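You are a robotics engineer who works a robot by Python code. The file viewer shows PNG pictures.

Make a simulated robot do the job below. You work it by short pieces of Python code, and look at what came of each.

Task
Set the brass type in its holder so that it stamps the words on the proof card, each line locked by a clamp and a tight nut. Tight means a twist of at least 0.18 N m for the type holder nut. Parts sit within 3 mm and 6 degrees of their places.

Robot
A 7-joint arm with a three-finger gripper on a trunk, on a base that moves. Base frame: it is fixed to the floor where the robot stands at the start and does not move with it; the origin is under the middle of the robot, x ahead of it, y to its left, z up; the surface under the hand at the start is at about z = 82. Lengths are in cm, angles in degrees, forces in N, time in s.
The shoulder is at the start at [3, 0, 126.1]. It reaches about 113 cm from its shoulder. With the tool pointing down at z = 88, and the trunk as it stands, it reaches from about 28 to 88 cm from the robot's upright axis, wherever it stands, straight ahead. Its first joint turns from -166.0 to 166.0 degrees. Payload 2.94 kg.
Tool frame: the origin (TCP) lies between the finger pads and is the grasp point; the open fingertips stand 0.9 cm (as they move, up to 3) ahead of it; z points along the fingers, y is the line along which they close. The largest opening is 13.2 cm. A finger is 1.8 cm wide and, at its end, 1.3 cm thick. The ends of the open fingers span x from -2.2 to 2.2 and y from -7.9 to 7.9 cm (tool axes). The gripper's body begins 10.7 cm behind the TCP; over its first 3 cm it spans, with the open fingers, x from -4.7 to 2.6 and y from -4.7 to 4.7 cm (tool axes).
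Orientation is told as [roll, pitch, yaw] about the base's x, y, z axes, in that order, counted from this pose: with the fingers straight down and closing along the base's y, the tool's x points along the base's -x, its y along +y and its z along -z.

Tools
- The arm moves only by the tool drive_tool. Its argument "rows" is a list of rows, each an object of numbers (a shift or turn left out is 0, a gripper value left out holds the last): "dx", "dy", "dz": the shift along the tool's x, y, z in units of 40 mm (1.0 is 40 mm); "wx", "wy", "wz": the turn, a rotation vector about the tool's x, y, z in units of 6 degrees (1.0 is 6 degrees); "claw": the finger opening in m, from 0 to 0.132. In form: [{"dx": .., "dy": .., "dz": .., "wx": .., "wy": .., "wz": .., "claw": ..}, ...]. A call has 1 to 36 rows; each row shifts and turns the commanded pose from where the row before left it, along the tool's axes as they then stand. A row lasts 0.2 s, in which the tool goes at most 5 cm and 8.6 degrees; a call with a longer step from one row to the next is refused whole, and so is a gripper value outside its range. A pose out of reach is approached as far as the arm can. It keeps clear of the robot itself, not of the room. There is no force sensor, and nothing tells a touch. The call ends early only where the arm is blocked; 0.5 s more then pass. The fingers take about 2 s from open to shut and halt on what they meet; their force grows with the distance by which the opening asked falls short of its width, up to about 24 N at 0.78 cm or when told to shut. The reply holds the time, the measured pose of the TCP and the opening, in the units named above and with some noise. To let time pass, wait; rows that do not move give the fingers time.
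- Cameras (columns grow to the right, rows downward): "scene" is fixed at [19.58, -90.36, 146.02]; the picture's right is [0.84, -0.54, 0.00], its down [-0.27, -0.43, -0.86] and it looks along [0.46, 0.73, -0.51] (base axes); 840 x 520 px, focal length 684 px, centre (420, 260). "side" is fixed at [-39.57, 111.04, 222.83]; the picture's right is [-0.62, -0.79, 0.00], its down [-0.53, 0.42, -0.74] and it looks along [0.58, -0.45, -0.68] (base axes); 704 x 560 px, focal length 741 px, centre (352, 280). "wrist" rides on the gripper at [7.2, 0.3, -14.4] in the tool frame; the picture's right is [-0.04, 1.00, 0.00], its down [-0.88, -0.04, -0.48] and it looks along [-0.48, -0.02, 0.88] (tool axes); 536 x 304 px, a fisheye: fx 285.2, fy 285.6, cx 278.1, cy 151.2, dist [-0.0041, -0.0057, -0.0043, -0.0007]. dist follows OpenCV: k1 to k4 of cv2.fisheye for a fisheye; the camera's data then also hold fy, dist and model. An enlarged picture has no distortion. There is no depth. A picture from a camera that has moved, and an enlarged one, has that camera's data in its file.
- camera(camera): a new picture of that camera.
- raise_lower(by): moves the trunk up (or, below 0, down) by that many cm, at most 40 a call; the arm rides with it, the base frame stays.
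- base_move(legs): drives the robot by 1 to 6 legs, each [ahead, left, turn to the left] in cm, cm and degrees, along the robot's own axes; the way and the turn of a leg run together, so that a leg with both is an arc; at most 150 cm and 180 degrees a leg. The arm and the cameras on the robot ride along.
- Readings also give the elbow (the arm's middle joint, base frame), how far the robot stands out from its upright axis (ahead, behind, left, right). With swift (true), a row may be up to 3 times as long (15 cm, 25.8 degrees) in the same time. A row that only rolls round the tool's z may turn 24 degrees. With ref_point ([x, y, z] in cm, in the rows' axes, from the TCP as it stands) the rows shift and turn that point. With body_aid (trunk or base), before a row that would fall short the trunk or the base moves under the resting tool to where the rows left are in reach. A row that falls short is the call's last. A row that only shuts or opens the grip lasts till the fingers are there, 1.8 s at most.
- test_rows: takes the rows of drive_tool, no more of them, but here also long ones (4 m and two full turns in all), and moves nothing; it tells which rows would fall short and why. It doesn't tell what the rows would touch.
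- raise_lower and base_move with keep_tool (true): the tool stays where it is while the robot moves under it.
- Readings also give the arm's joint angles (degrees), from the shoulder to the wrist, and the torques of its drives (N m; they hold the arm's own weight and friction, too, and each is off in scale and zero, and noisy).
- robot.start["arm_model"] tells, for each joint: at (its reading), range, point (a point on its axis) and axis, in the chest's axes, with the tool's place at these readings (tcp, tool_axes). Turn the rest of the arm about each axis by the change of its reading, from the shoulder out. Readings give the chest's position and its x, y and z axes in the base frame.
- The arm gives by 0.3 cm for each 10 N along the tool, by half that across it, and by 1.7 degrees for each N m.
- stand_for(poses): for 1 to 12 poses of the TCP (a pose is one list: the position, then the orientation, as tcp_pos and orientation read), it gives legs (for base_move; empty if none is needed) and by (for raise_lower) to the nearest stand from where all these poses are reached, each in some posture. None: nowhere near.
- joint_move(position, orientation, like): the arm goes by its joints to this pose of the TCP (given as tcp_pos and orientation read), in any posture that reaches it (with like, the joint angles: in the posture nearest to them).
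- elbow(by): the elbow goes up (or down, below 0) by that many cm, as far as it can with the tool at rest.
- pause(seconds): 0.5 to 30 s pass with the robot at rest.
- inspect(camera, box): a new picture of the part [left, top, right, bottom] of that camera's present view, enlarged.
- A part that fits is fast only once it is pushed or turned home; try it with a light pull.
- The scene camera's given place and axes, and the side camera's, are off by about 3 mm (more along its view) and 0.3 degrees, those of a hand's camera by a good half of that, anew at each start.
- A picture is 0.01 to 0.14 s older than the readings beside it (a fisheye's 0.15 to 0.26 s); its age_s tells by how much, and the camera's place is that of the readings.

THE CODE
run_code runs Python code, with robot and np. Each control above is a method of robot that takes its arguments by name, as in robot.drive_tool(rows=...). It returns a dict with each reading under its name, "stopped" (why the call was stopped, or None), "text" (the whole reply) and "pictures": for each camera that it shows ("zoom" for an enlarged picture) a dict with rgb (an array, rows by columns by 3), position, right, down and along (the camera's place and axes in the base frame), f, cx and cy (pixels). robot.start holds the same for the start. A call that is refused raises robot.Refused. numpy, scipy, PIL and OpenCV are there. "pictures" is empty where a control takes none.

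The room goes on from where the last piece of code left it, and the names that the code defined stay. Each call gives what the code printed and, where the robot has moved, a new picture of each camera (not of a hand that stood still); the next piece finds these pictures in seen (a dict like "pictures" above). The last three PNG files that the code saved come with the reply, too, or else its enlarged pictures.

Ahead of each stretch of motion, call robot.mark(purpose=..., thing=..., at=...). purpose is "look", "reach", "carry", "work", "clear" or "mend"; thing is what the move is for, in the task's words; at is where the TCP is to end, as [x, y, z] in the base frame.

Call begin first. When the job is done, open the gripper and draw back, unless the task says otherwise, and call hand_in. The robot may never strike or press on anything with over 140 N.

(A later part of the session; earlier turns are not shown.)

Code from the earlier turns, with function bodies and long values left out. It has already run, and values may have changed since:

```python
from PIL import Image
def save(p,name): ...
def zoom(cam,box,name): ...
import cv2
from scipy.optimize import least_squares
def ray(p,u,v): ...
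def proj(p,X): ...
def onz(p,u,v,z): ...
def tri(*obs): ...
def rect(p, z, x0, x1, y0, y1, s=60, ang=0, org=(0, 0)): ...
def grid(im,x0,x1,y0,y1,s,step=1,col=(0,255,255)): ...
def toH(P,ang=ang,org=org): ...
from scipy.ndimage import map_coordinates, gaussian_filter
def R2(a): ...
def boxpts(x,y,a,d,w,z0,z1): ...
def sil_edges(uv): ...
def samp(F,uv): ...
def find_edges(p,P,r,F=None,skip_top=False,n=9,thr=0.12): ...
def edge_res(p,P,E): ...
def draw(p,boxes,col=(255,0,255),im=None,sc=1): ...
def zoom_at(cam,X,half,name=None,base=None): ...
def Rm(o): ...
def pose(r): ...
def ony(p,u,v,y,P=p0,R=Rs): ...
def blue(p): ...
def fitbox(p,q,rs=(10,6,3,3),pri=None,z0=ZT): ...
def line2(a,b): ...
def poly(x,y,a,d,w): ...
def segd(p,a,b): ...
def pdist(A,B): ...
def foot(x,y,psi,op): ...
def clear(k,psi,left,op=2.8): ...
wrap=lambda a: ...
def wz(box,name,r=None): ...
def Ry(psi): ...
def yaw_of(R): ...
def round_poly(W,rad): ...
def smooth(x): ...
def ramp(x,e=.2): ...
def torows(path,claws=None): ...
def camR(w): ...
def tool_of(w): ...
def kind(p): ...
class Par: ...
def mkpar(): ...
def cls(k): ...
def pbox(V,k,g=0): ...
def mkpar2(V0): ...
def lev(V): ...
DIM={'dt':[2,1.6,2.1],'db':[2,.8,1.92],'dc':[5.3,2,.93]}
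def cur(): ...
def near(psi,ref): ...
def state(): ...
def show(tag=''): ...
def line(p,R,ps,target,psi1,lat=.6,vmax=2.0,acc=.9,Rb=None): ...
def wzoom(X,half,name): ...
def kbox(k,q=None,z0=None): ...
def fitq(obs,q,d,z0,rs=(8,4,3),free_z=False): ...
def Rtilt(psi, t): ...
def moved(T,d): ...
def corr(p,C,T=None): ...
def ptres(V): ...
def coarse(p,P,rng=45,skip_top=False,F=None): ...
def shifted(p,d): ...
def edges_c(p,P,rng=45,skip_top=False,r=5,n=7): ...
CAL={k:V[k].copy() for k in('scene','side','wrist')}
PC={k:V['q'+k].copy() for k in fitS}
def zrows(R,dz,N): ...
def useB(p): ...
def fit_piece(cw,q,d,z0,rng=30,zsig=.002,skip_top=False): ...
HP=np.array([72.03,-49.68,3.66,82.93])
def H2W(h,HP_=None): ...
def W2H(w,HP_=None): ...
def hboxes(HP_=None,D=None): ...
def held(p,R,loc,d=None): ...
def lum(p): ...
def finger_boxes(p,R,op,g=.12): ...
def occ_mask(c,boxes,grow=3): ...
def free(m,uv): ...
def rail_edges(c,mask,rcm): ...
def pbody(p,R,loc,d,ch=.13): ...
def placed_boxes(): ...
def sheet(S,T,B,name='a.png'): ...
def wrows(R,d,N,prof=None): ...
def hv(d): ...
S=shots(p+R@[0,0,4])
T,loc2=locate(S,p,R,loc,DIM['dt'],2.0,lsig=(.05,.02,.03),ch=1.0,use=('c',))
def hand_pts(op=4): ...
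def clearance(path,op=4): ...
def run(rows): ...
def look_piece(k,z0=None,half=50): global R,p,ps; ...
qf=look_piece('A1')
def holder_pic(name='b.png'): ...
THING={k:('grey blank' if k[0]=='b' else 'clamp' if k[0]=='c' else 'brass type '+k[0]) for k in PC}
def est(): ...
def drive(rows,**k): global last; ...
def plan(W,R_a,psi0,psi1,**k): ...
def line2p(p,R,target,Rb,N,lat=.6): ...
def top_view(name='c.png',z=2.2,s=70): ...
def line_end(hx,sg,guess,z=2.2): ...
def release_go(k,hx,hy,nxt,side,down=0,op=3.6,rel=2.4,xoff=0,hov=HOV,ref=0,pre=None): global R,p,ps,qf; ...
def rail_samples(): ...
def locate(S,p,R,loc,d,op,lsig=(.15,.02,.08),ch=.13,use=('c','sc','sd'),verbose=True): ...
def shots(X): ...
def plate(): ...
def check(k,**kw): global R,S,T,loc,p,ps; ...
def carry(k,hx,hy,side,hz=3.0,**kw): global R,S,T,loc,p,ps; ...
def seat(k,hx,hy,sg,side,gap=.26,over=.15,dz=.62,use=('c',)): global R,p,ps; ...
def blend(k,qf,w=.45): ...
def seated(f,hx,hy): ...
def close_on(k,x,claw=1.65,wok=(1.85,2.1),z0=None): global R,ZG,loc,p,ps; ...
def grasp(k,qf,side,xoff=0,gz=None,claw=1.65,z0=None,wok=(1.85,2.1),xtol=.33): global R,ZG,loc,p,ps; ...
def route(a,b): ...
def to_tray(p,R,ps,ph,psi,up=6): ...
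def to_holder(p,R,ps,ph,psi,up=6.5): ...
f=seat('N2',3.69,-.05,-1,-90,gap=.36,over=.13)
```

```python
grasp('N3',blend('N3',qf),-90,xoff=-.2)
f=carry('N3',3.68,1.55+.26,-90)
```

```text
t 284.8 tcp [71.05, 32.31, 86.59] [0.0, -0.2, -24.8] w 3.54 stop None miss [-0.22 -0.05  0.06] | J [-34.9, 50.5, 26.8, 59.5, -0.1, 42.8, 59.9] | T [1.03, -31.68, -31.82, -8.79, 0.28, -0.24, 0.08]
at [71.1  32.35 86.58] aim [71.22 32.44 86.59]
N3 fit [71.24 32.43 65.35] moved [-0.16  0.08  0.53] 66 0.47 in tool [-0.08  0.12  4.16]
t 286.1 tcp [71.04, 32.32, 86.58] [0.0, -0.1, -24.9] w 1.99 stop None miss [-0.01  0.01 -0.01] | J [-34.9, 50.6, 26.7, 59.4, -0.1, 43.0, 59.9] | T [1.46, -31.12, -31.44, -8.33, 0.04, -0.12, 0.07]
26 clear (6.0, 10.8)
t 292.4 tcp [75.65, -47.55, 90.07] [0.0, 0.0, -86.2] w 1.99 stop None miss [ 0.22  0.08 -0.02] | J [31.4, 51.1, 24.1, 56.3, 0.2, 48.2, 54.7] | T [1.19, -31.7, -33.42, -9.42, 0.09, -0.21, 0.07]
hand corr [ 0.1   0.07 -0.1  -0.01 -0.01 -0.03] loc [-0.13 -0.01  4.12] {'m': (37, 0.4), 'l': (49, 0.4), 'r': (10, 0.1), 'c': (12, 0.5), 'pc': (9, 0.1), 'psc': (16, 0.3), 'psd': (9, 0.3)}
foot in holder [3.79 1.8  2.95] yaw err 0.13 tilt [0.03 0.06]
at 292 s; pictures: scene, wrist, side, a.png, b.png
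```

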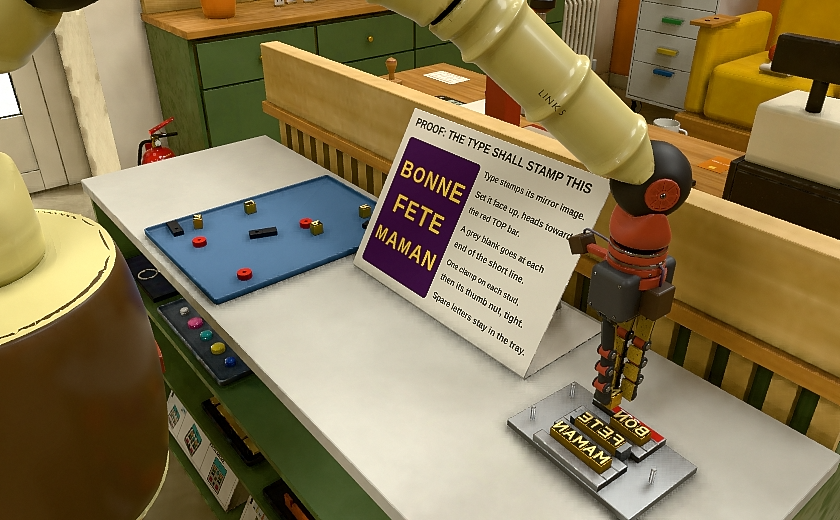

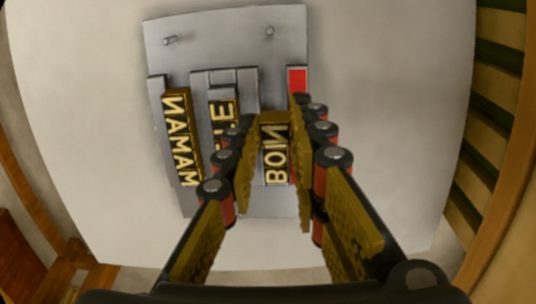

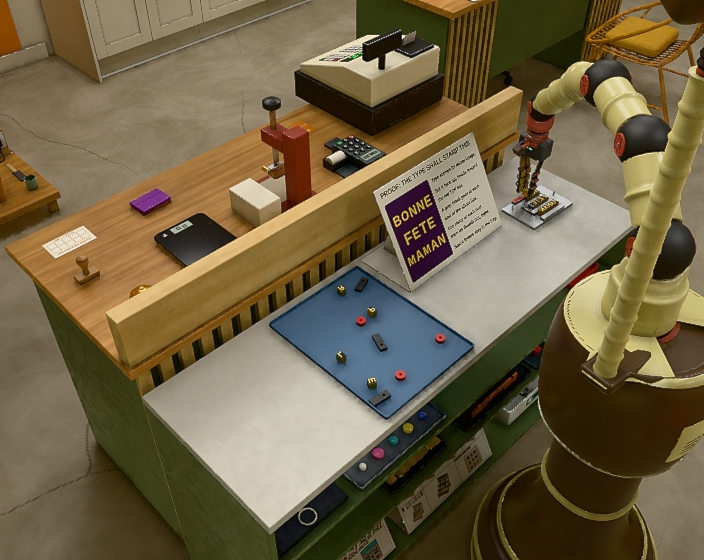

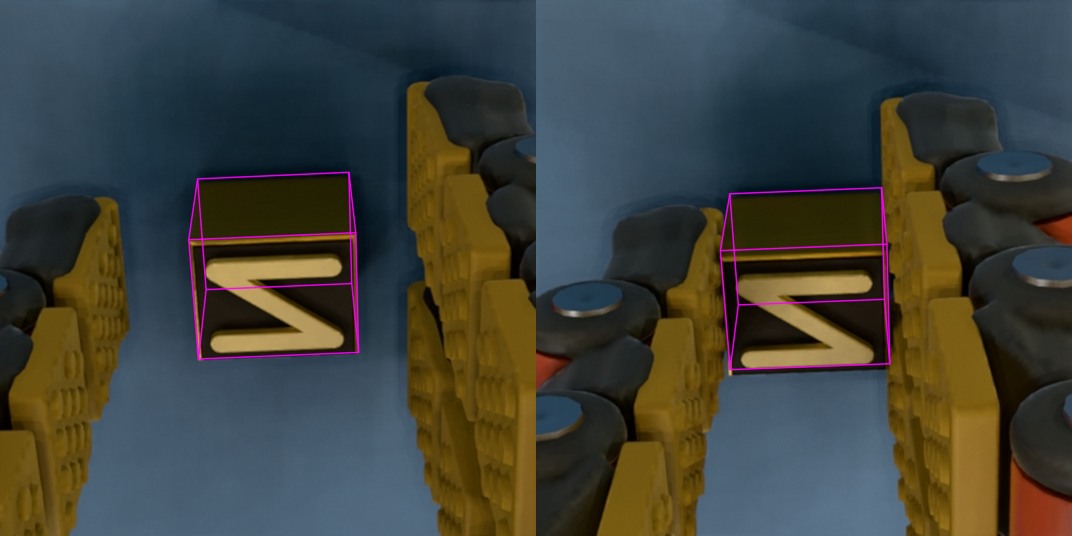

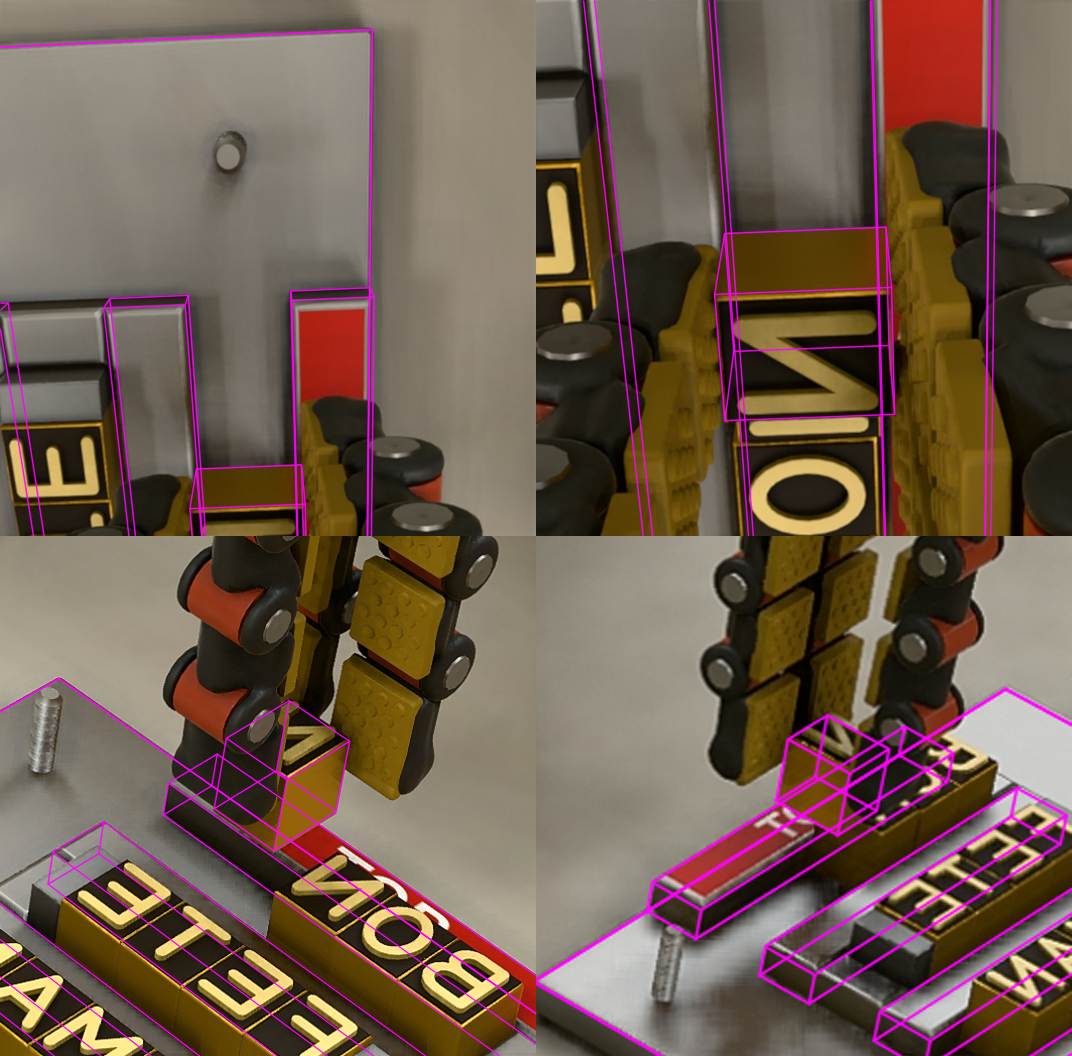

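```python
f=seat('N3',3.69,1.55,-1,-90,gap=.25,over=.1); seated(f,3.68,1.55)
release_go('N3',3.68,1.55,'E2',-90,op=3.6,rel=2.34,xoff=-.22,ref=-30)
```

```text
way down: pictures 2.81 readings 2.90
t 294.5 tcp [75.64, -47.78, 87.3] [-0.1, 0.1, -86.2] w 1.99 stop None miss [0.07 0.12 0.08] | J [31.6, 54.0, 24.2, 54.7, 0.3, 46.8, 54.4] | T [2.5, -32.3, -32.73, -8.85, -0.09, -0.38, -0.01]
hand corr [-0.    0.09 -0.13 -0.   -0.01 -0.02] loc [-0.13 -0.01  4.12] {'m': (29, 0.3), 'l': (50, 0.4), 'r': (10, 0.2), 'c': (8, 0.6)}
foot in holder [3.69 1.61 0.13] yaw err 0.10 tilt [-0.05  0.1 ]
t 295.3 tcp [75.51, -47.95, 87.28] [-0.1, 0.3, -86.3] w 2.34 stop None miss [-0.13 -0.17 -0.02] | J [31.7, 54.2, 24.1, 54.6, 0.3, 47.0, 54.4] | T [1.14, -32.31, -32.39, -8.53, 0.0, -0.25, 0.0]
27 clear (5.6, 15.8)
t 301.7 tcp [47.96, 36.52, 89.08] [-0.1, 0.3, -20.2] w 3.57 stop None miss [ 0.07 -0.06  0.  ] | J [-51.5, 29.6, 38.3, 82.3, 0.3, 29.5, 71.5] | T [1.33, -24.65, -28.16, -6.52, 0.19, -0.3, 0.12]
[47.98 36.51 89.11] [47.98 36.56 89.09] -20.205889093048203 [-0.29  0.05]
E2 fit [48.04 36.36 70.52] moved [-0.15 -0.12  0.73] 66 0.47 in tool [-0.14 -0.11  6.68]
at 302 s; pictures: scene, wrist, side, c.png, a.png, b.png
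```

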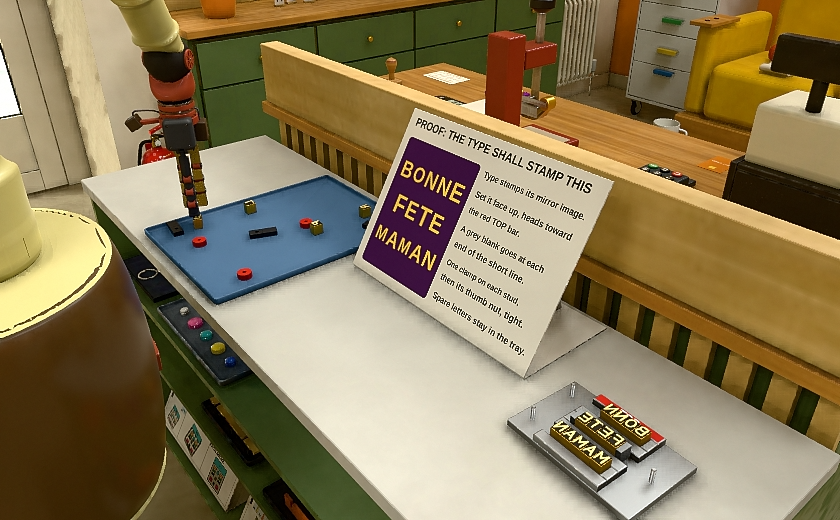

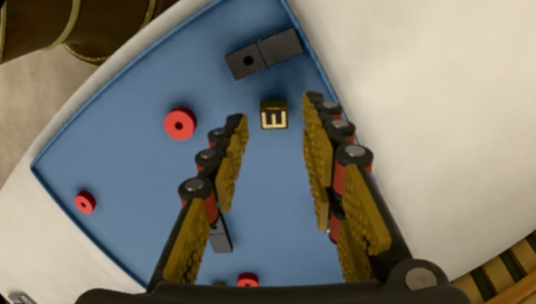

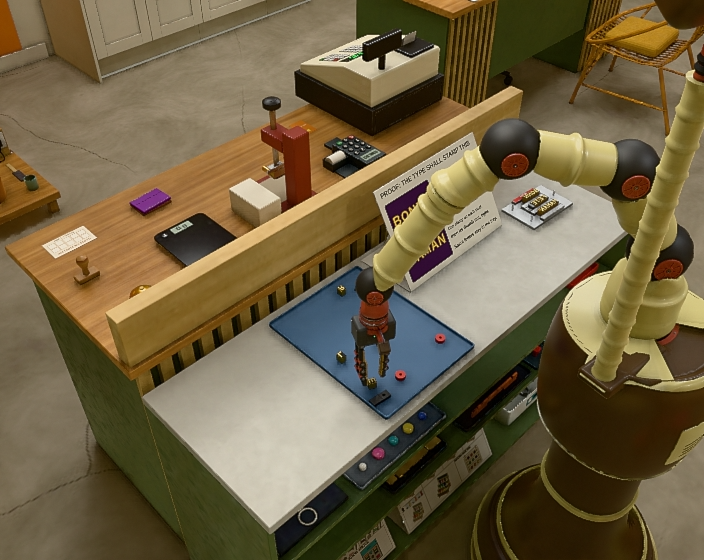

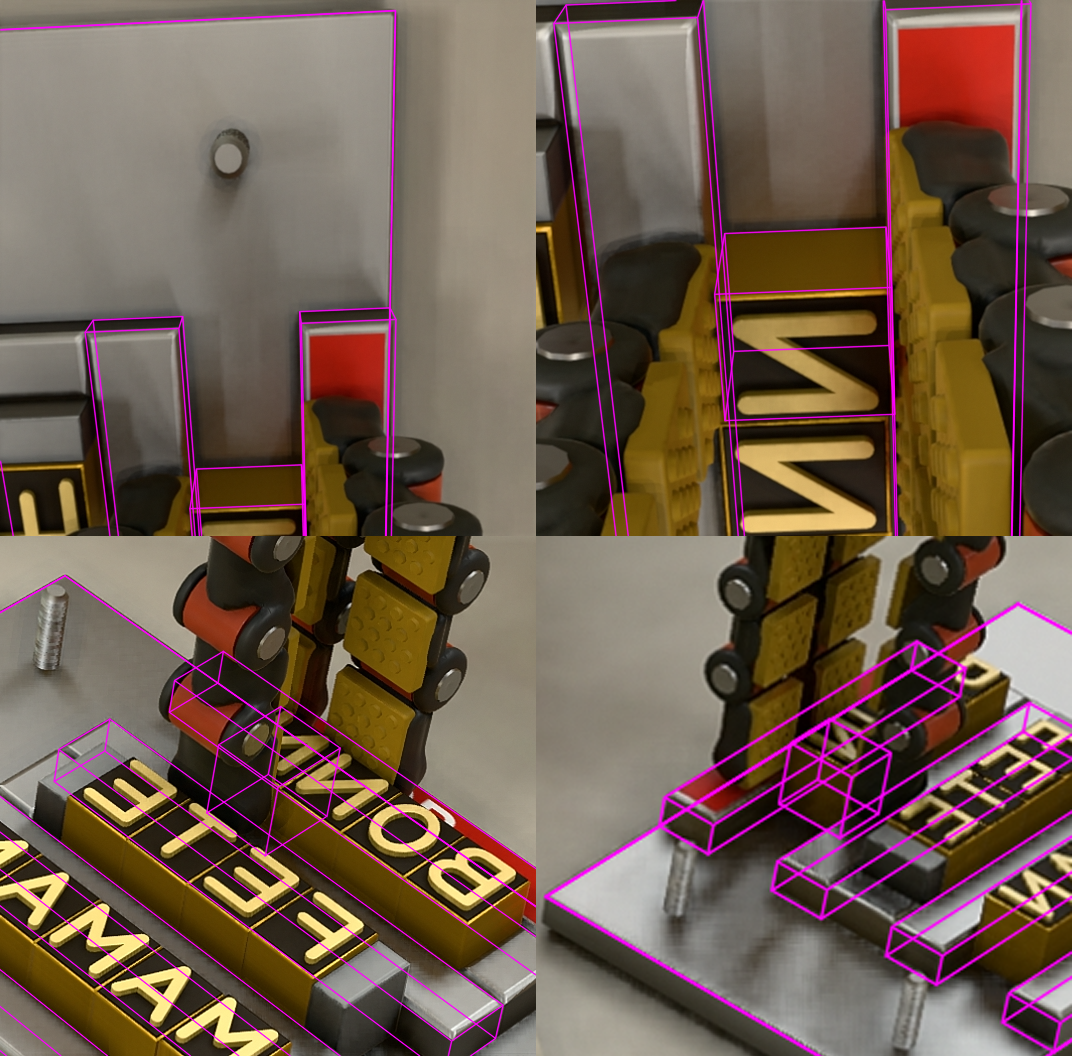

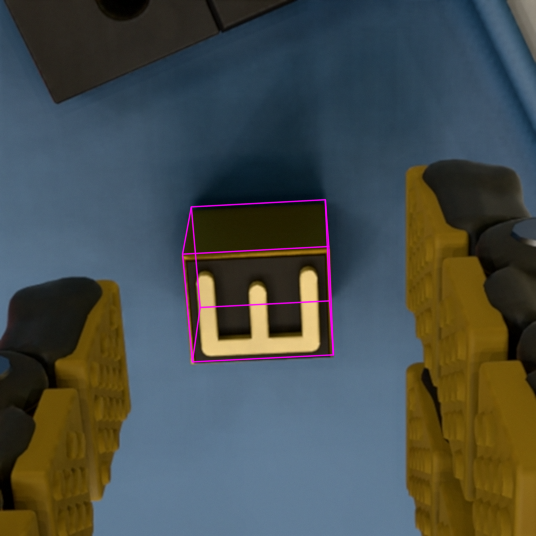

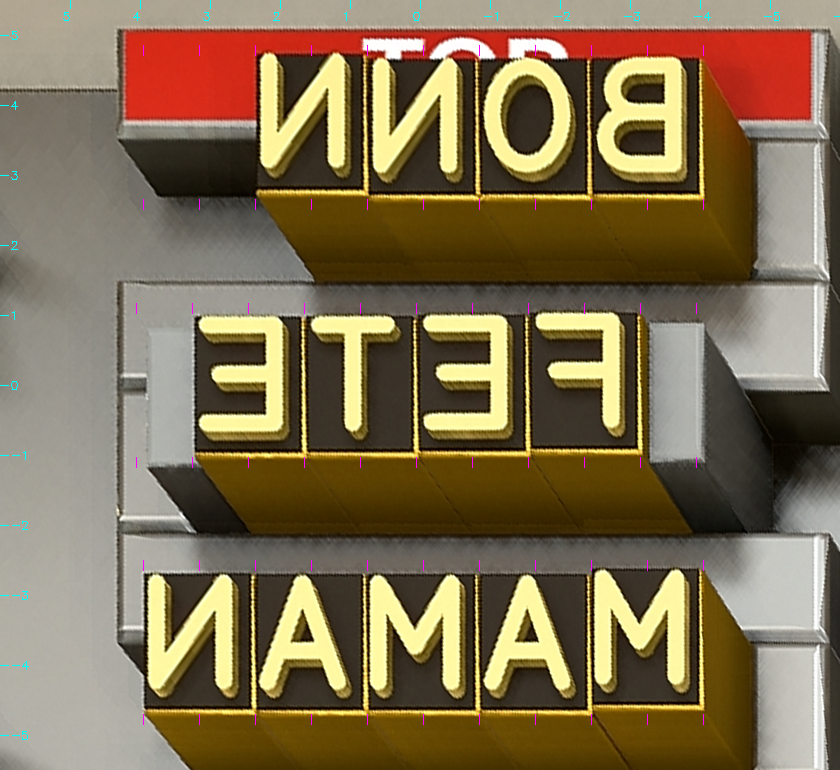

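```python
print(qf, PC['E2'], DIM)
print(est())
```

```text
[48.04 36.36 70.52  0.  ] [48.19 36.48 69.79] {'dt': [1.98, 1.59, 2.06], 'db': [1.99, 0.8, 1.91], 'dc': [5.3, 2, 0.93]}
(array([47.98, 36.51, 89.11]), array([[-0.94,  0.35, -0.01],
       [ 0.35,  0.94,  0.  ],
       [ 0.01, -0.  , -1.  ]]), np.float64(-20.205889093048203))
at 302 s; pictures: none, as the robot has not moved
```

```python
p,R,ps=est()
grasp('E2',blend('E2',qf),-90,xoff=-.2)
f=carry('E2',3.68,3.15+.26,-90)
```

```text
t 303.4 tcp [47.94, 36.46, 86.57] [-0.2, 0.2, -19.6] w 3.57 stop None miss [ 0.03 -0.04  0.01] | J [-51.6, 32.2, 39.0, 80.9, 0.3, 27.8, 71.1] | T [1.3, -24.39, -27.74, -6.27, 0.2, -0.05, 0.06]
at [47.9  36.51 86.57] aim [47.93 36.49 86.59]
E2 fit [48.03 36.55 70.64] moved [-0.09  0.12  0.11] 59 0.35 in tool [-0.12  0.09  4.14]
t 304.9 tcp [48.0, 36.51, 86.56] [0.1, 0.1, -19.8] w 1.99 stop None miss [ 0.06  0.05 -0.01] | J [-51.5, 33.0, 37.2, 82.3, 0.4, 27.0, 70.9] | T [0.73, -25.44, -27.52, -5.5, 0.01, -0.19, 0.09]
26 clear (6.3, 15.9)
t 311.1 tcp [75.26, -45.97, 90.08] [0.0, -0.1, -86.1] w 1.99 stop None miss [-0.05  0.01  0.02] | J [30.4, 49.5, 24.5, 59.3, 0.0, 46.2, 55.8] | T [1.07, -30.92, -33.2, -9.0, 0.28, -0.06, 0.04]
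hand corr [ 0.08  0.01 -0.16 -0.04 -0.02  0.04] loc [-0.01 -0.    4.02] {'m': (34, 1.0), 'l': (45, 0.9), 'r': (10, 0.5), 'c': (10, 0.7), 'pc': (10, 0.2), 'psc': (12, 0.2), 'psd': (7, 0.8)}
foot in holder [3.57 3.48 3.01] yaw err 0.24 tilt [ 0.07 -0.11]
at 311 s; pictures: scene, wrist, side, a.png, b.png
```

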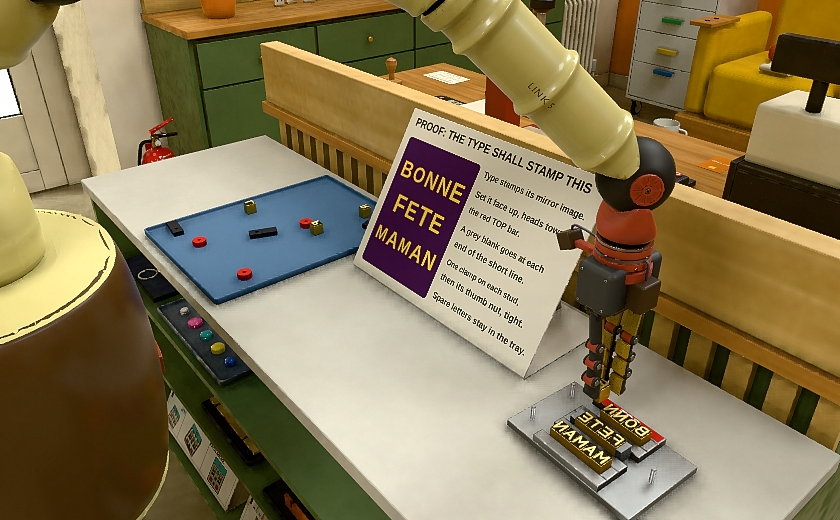

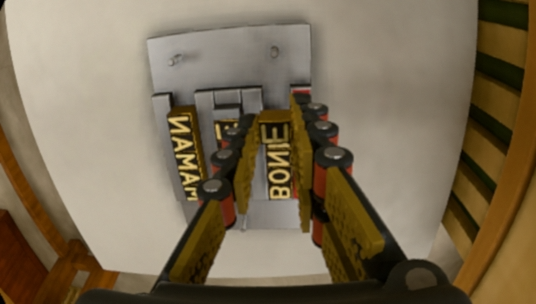

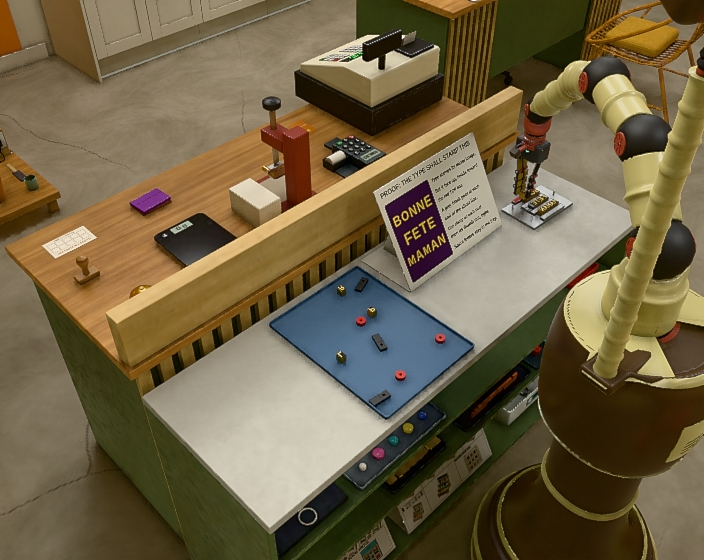

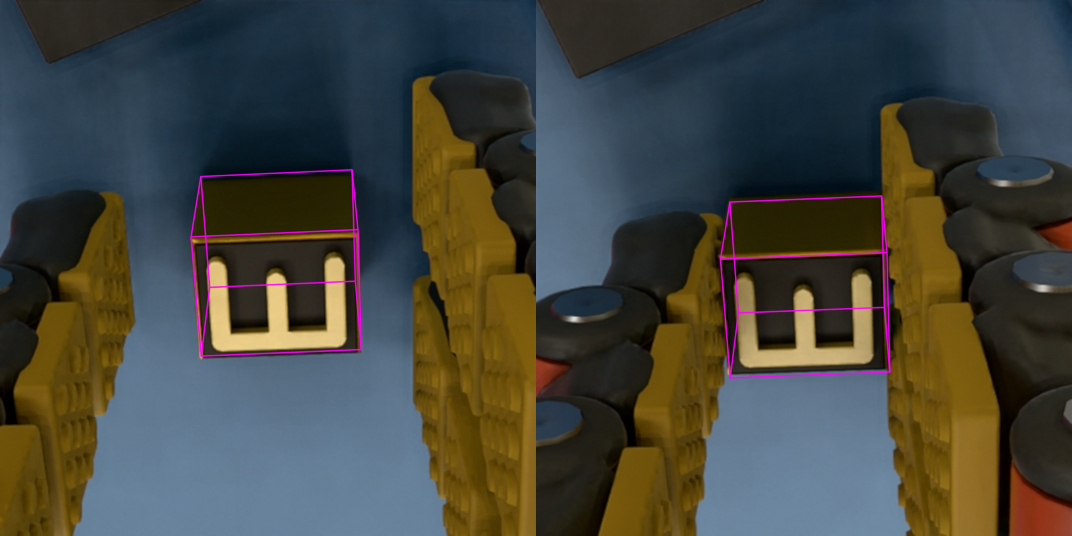

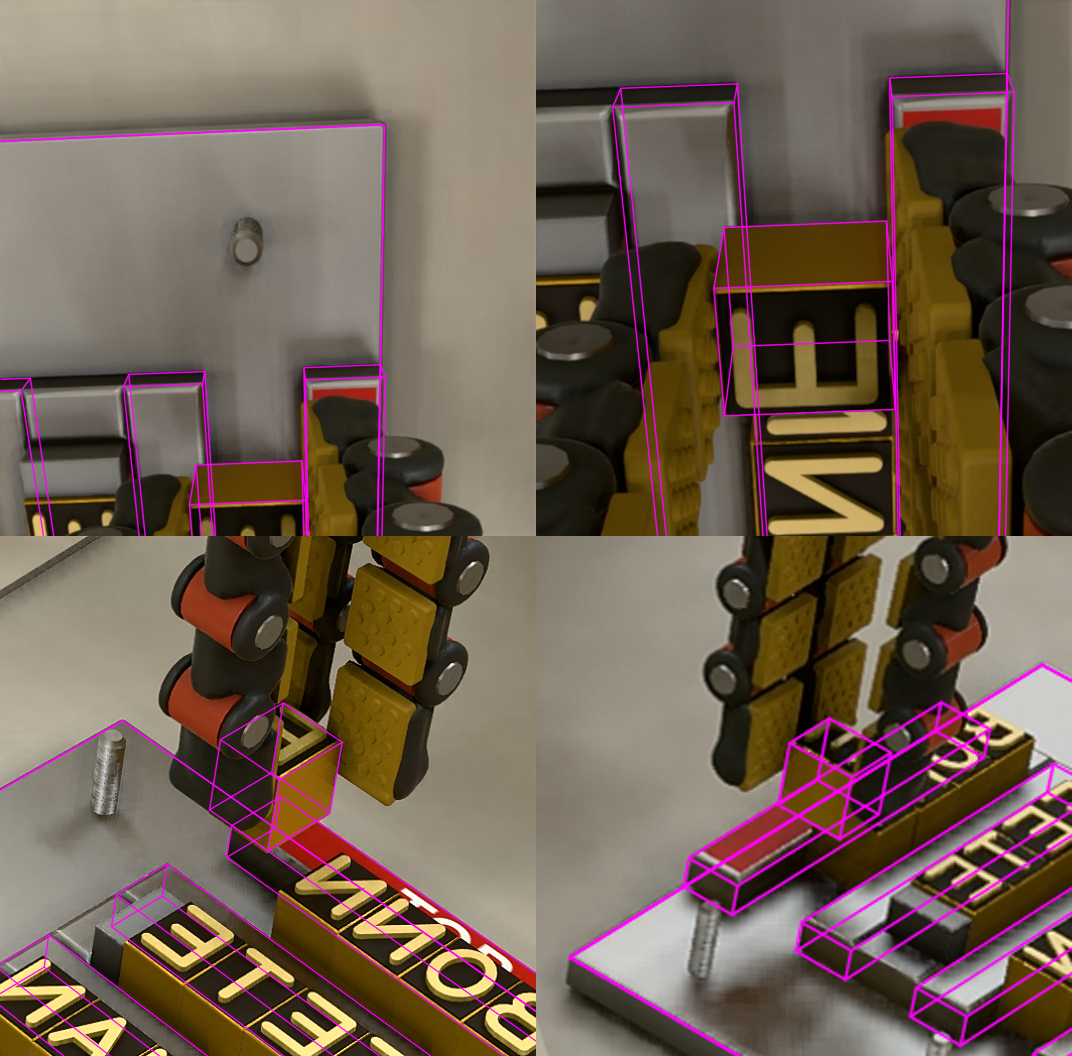

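```python
f=seat('E2',3.69,3.15,-1,-90,gap=.25,over=.12); seated(f,3.68,3.15)
print(PC['cA'],PC['cB'],PC['cC'],THING)
```

```text
way down: pictures 2.87 readings 2.93
t 313.2 tcp [75.47, -46.43, 87.32] [0.0, 0.0, -86.2] w 1.99 stop None miss [ 0.05 -0.01  0.13] | J [30.6, 52.8, 24.4, 57.2, 0.1, 45.2, 55.5] | T [2.43, -31.46, -33.44, -8.93, -0.19, -0.56, 0.0]
hand corr [ 0.03  0.04 -0.17 -0.01  0.    0.01] loc [-0.01 -0.    4.02] {'m': (26, 0.3), 'l': (40, 0.4), 'r': (9, 0.3), 'c': (11, 0.2)}
foot in holder [3.67 3.09 0.18] yaw err 0.16 tilt [0.07 0.  ]
[ 57.76  26.15 -14.44] [43.8  37.53 90.3 ] [ 77.49  16.29 118.9 ] {'B': 'brass type B', 'O': 'brass type O', 'T': 'brass type T', 'E1': 'brass type E', 'E2': 'brass type E', 'E3': 'brass type E', 'N1': 'brass type N', 'N2': 'brass type N', 'N3': 'brass type N', 'F': 'brass type F', 'M1': 'brass type M', 'M2': 'brass type M', 'A1': 'brass type A', 'A2': 'brass type A', 'P': 'brass type P', 'R': 'brass type R', 'L': 'brass type L', 'b1': 'grey blank', 'b2': 'grey blank', 'cA': 'clamp', 'cB': 'clamp', 'cC': 'clamp'}
at 313 s; pictures: scene, wrist, side, b.png, c.png
```

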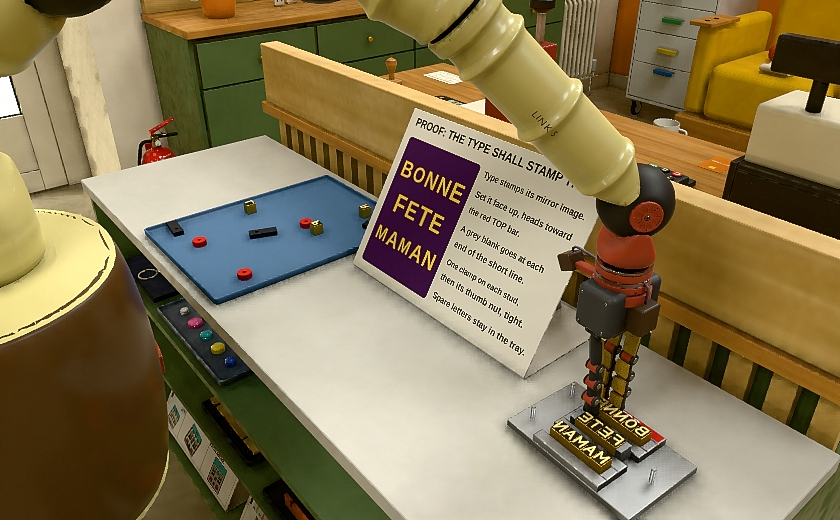

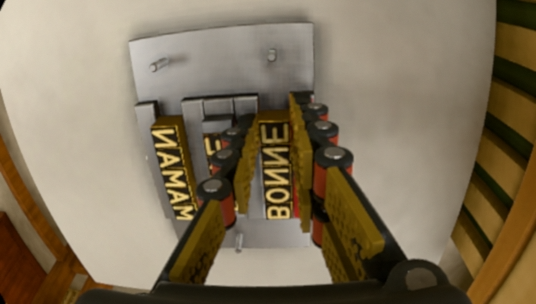

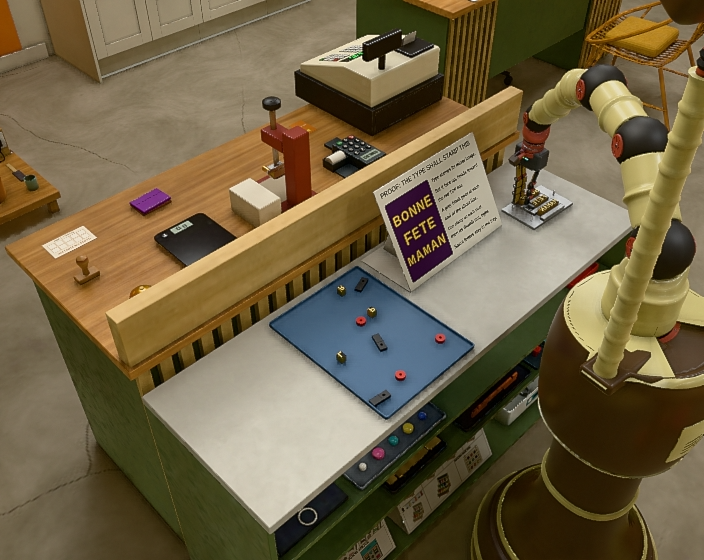

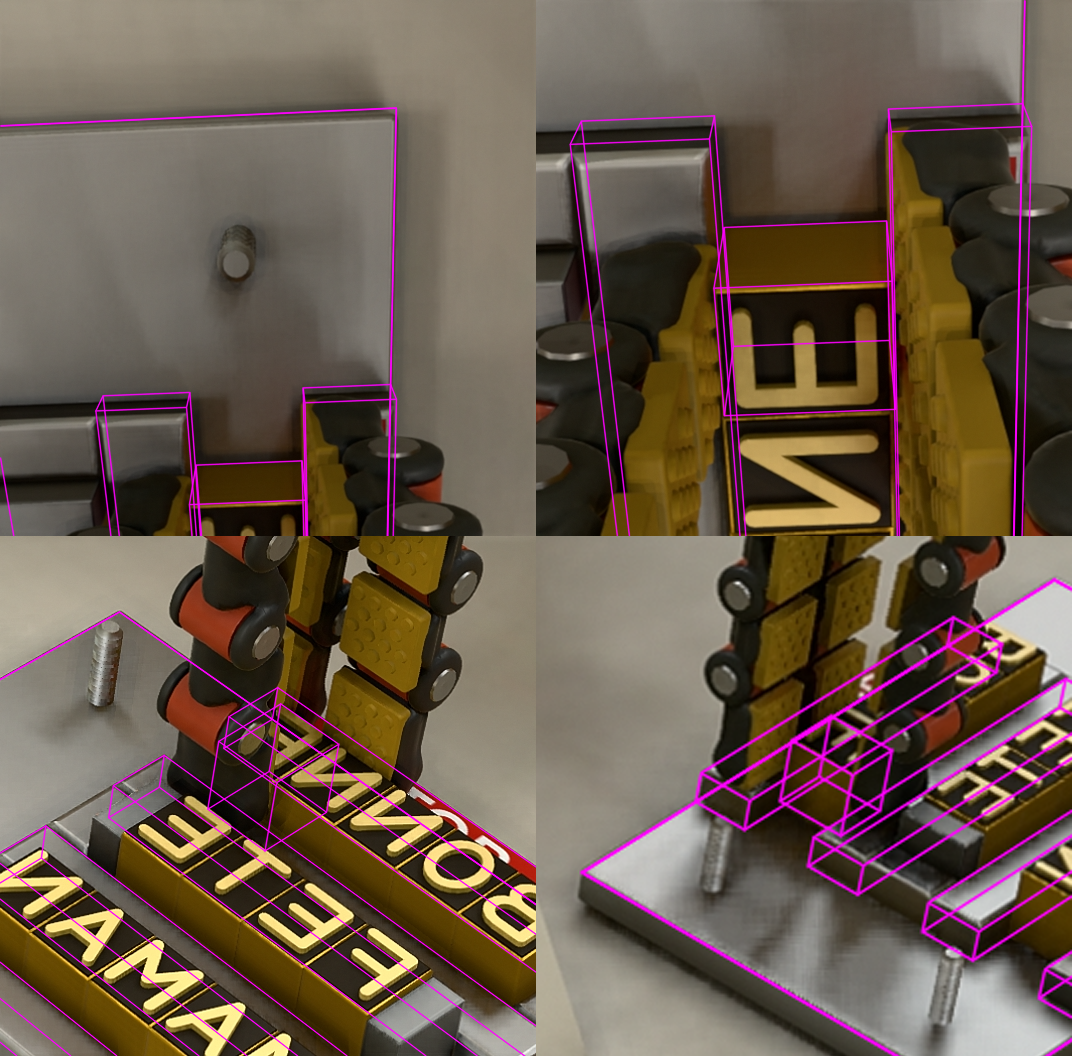

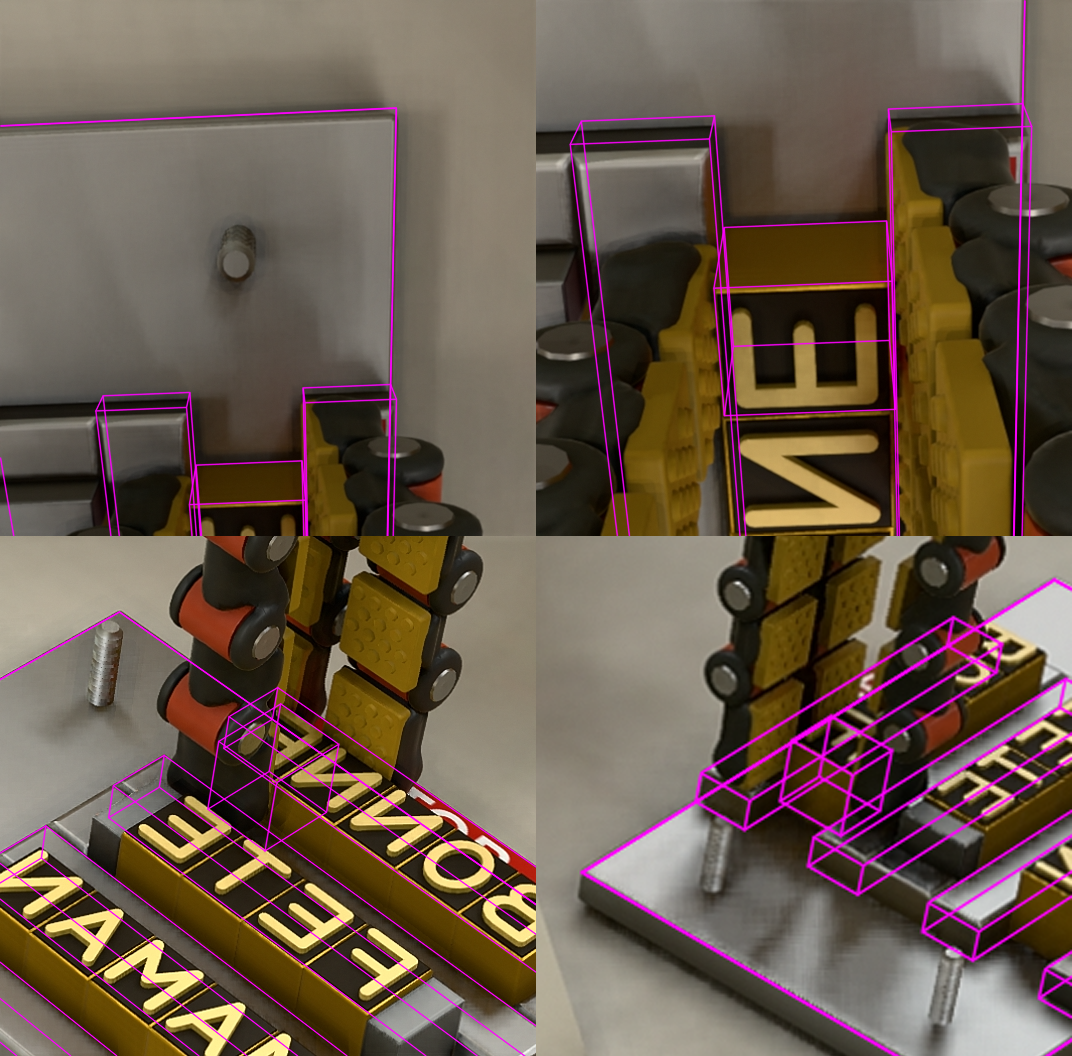

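```python
def circ(c,r,z,n=48):
    a=np.linspace(0,2*np.pi,n,endpoint=False); return np.c_[c[0]+r*np.cos(a),c[1]+r*np.sin(a),np.full(n,z)]
def dcirc(im,cam,P,col=(255,0,255),sc=1):
    uv=(proj(cam,P)*sc-.5)*16; cv2.polylines(im,[uv.astype(np.int32)],True,col,1,cv2.LINE_AA,4); return im
ST={1:(3.68,7.9),2:(0,-7.9),3:(-3.68,7.9)}
ims=[]
for i in(1,3,2):
    X=H2W([*ST[i],1.4]); z=wzoom(X,22,'t'); c=corr(z,CAL,T); im=np.array(z['rgb']).copy()
    for zz,r in((0,.3),(2.17,.22),(2.09,.3)): dcirc(im,c,H2W(circ(ST[i],r,zz)))
    ims.append(im)
print([i.shape for i in ims])
Image.fromarray(np.hstack(ims)).save('a.png')
ims=[]
for k in('cA','cB','cC'):
    X=np.array([*PC[k][:2],83]); row=[]
    for cam,h in(('scene',30),('side',32)):
        z=zoom_at(cam,X,h); c=corr(z,CAL); im=draw(c,[kbox(k)]); row.append(cv2.resize(im,(int(im.shape[1]*400/im.shape[0]),400),interpolation=cv2.INTER_AREA))
    ims.append(np.hstack(row))
w=min(i.shape[1] for i in ims); Image.fromarray(np.vstack([i[:,:w] for i in ims])).save('b.png')
```

```text
[(536, 536, 3), (536, 536, 3), (536, 536, 3)]
at 313 s; pictures: a.png, b.png
```

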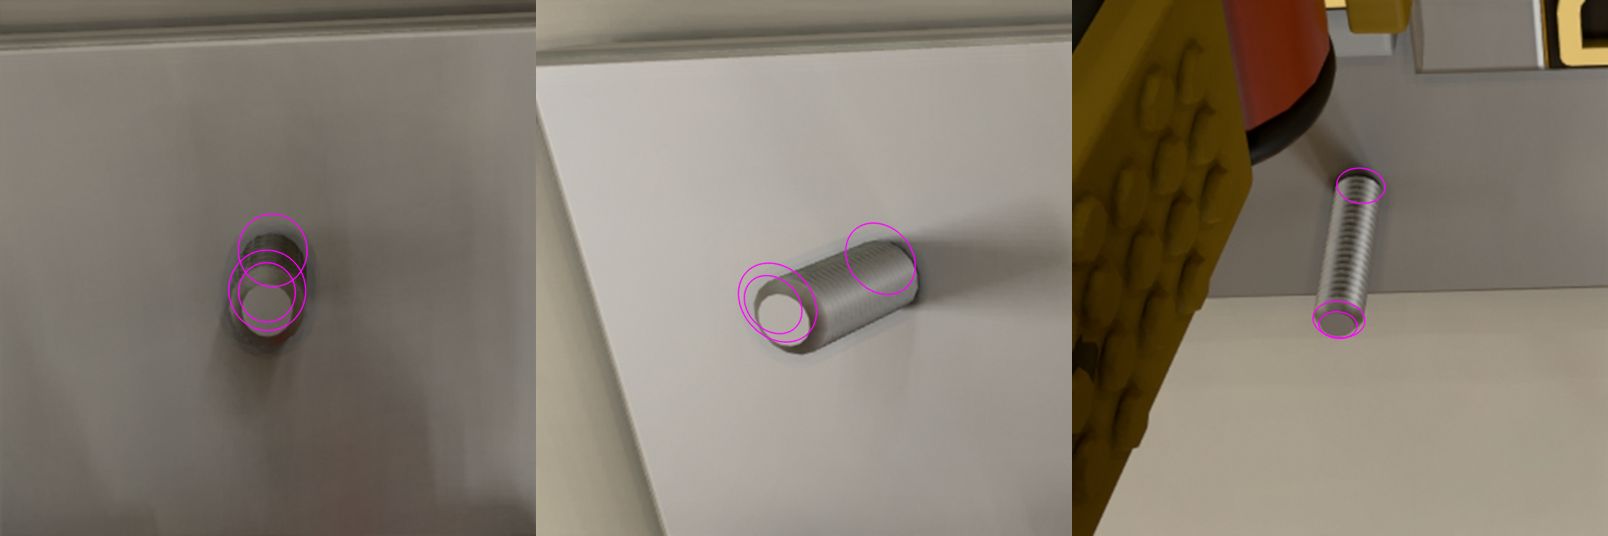

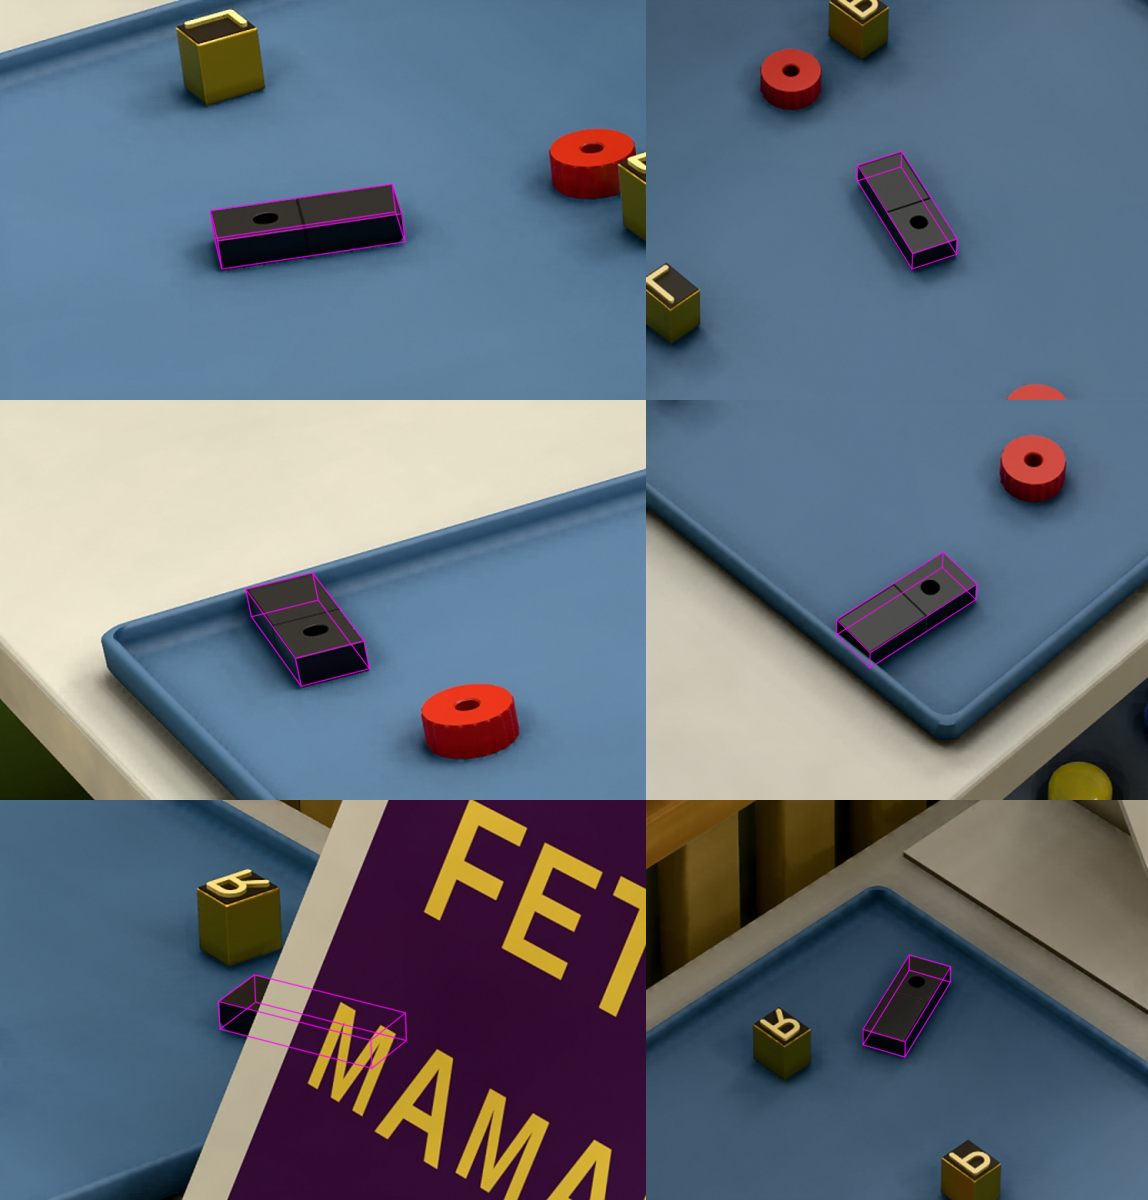

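```python
from scipy.ndimage import map_coordinates
def fit_circle3(c,cen,r,z,frame=None,sign=-1,rng=.14,n=40,F=None,mask=None,fixr=False,thr=.03,arc=None):
    """centre (x,y) and radius of a horizontal circle at height z from its edge; sign=-1: darker outside"""
    F=gaussian_filter(np.asarray(c['rgb']).astype(float).mean(2)/100,1.0) if F is None else F
    cen=np.array(cen[:2],float); a=np.linspace(0,2*np.pi,n,endpoint=False) if arc is None else np.radians(np.linspace(*arc,n))
    U=np.c_[np.cos(a),np.sin(a)]
    for it,g in enumerate((rng,rng*.5,rng*.3)):
        P=[]
        for u in U:
            s=r+np.arange(-g,g,.004); X=np.c_[cen+s[:,None]*u,np.full(len(s),z)]; h=np.r_[u*.015,0]
            A,B=proj(c,X+h),proj(c,X-h)
            if A.min()<2 or A[:,0].max()>F.shape[1]-2 or A[:,1].max()>F.shape[0]-2: continue
            if mask is not None and not free(mask,A[len(A)//2]): continue
            d=sign*(samp(F,A)-samp(F,B)); j=d.argmax()
            if d[j]>thr and 0<j<len(s)-1: P.append(X[j,:2])
        P=np.array(P)
        if len(P)<6: return cen,r,0,9
        s=least_squares(lambda q:np.r_[np.linalg.norm(P-q[:2],axis=1)-q[2],(q[2]-r)*(30 if fixr else 0)],np.r_[cen,r],loss='soft_l1',f_scale=.01); cen=s.x[:2]; r=s.x[2]
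    return cen,round(float(r),3),len(P),round(float(np.median(np.abs(s.fun))),3)
STM={}
for i,g in((1,(3.68,7.78)),(3,(-3.62,7.8)),(2,(0,-7.9))):
    X=H2W([*ST[i],1.4]); z=wzoom(X,22,'t'); c=corr(z,CAL,T)
    cen,r,n,e=fit_circle3(c,H2W([*g,0]),.19,HP[3]+2.17,rng=.08,sign=-1 if i!=2 else 1); STM[i]=W2H([*cen,0])[:2]; print(i,STM[i],r,n,e)
TA=T; SA={n:S[n] for n in S}
release_go('E2',3.68,3.12,'cA',0,op=3.6,rel=2.34,xoff=-1.15,hov=6.0,ref=0)
```

```text
1 [3.67 7.77] 0.195 40 0.0
3 [-3.63  7.78] 0.195 40 0.0
2 [ 0.   -7.86] 0.225 28 0.008
t 314.1 tcp [75.55, -46.45, 87.08] [0.0, 0.1, -86.2] w 2.38 stop None miss [ 0.08 -0.02 -0.24] | J [30.7, 53.1, 24.3, 56.9, 0.2, 45.4, 55.4] | T [1.51, -31.2, -31.46, -8.27, -0.06, -0.27, 0.06]
24 clear (5.4, 15.7)
t 319.7 tcp [56.51, 26.46, 88.49] [-0.2, -0.1, -14.4] w 3.58 stop None miss [-0.17  0.04  0.11] | J [-38.5, 29.4, 38.3, 84.2, -0.4, 27.8, 53.4] | T [1.38, -24.98, -27.49, -5.81, 0.23, -0.35, 0.15]
[56.49 26.46 88.49] [56.65 26.44 88.43] -14.443474236880746 [ 0.05 -0.17]
cA fit [ 57.52  25.98 -14.09] moved [-0.25 -0.17  0.35] 56 0.28 in tool [-1.1  -0.2   6.06]
at 320 s; pictures: scene, wrist, side, a.png, b.png
```

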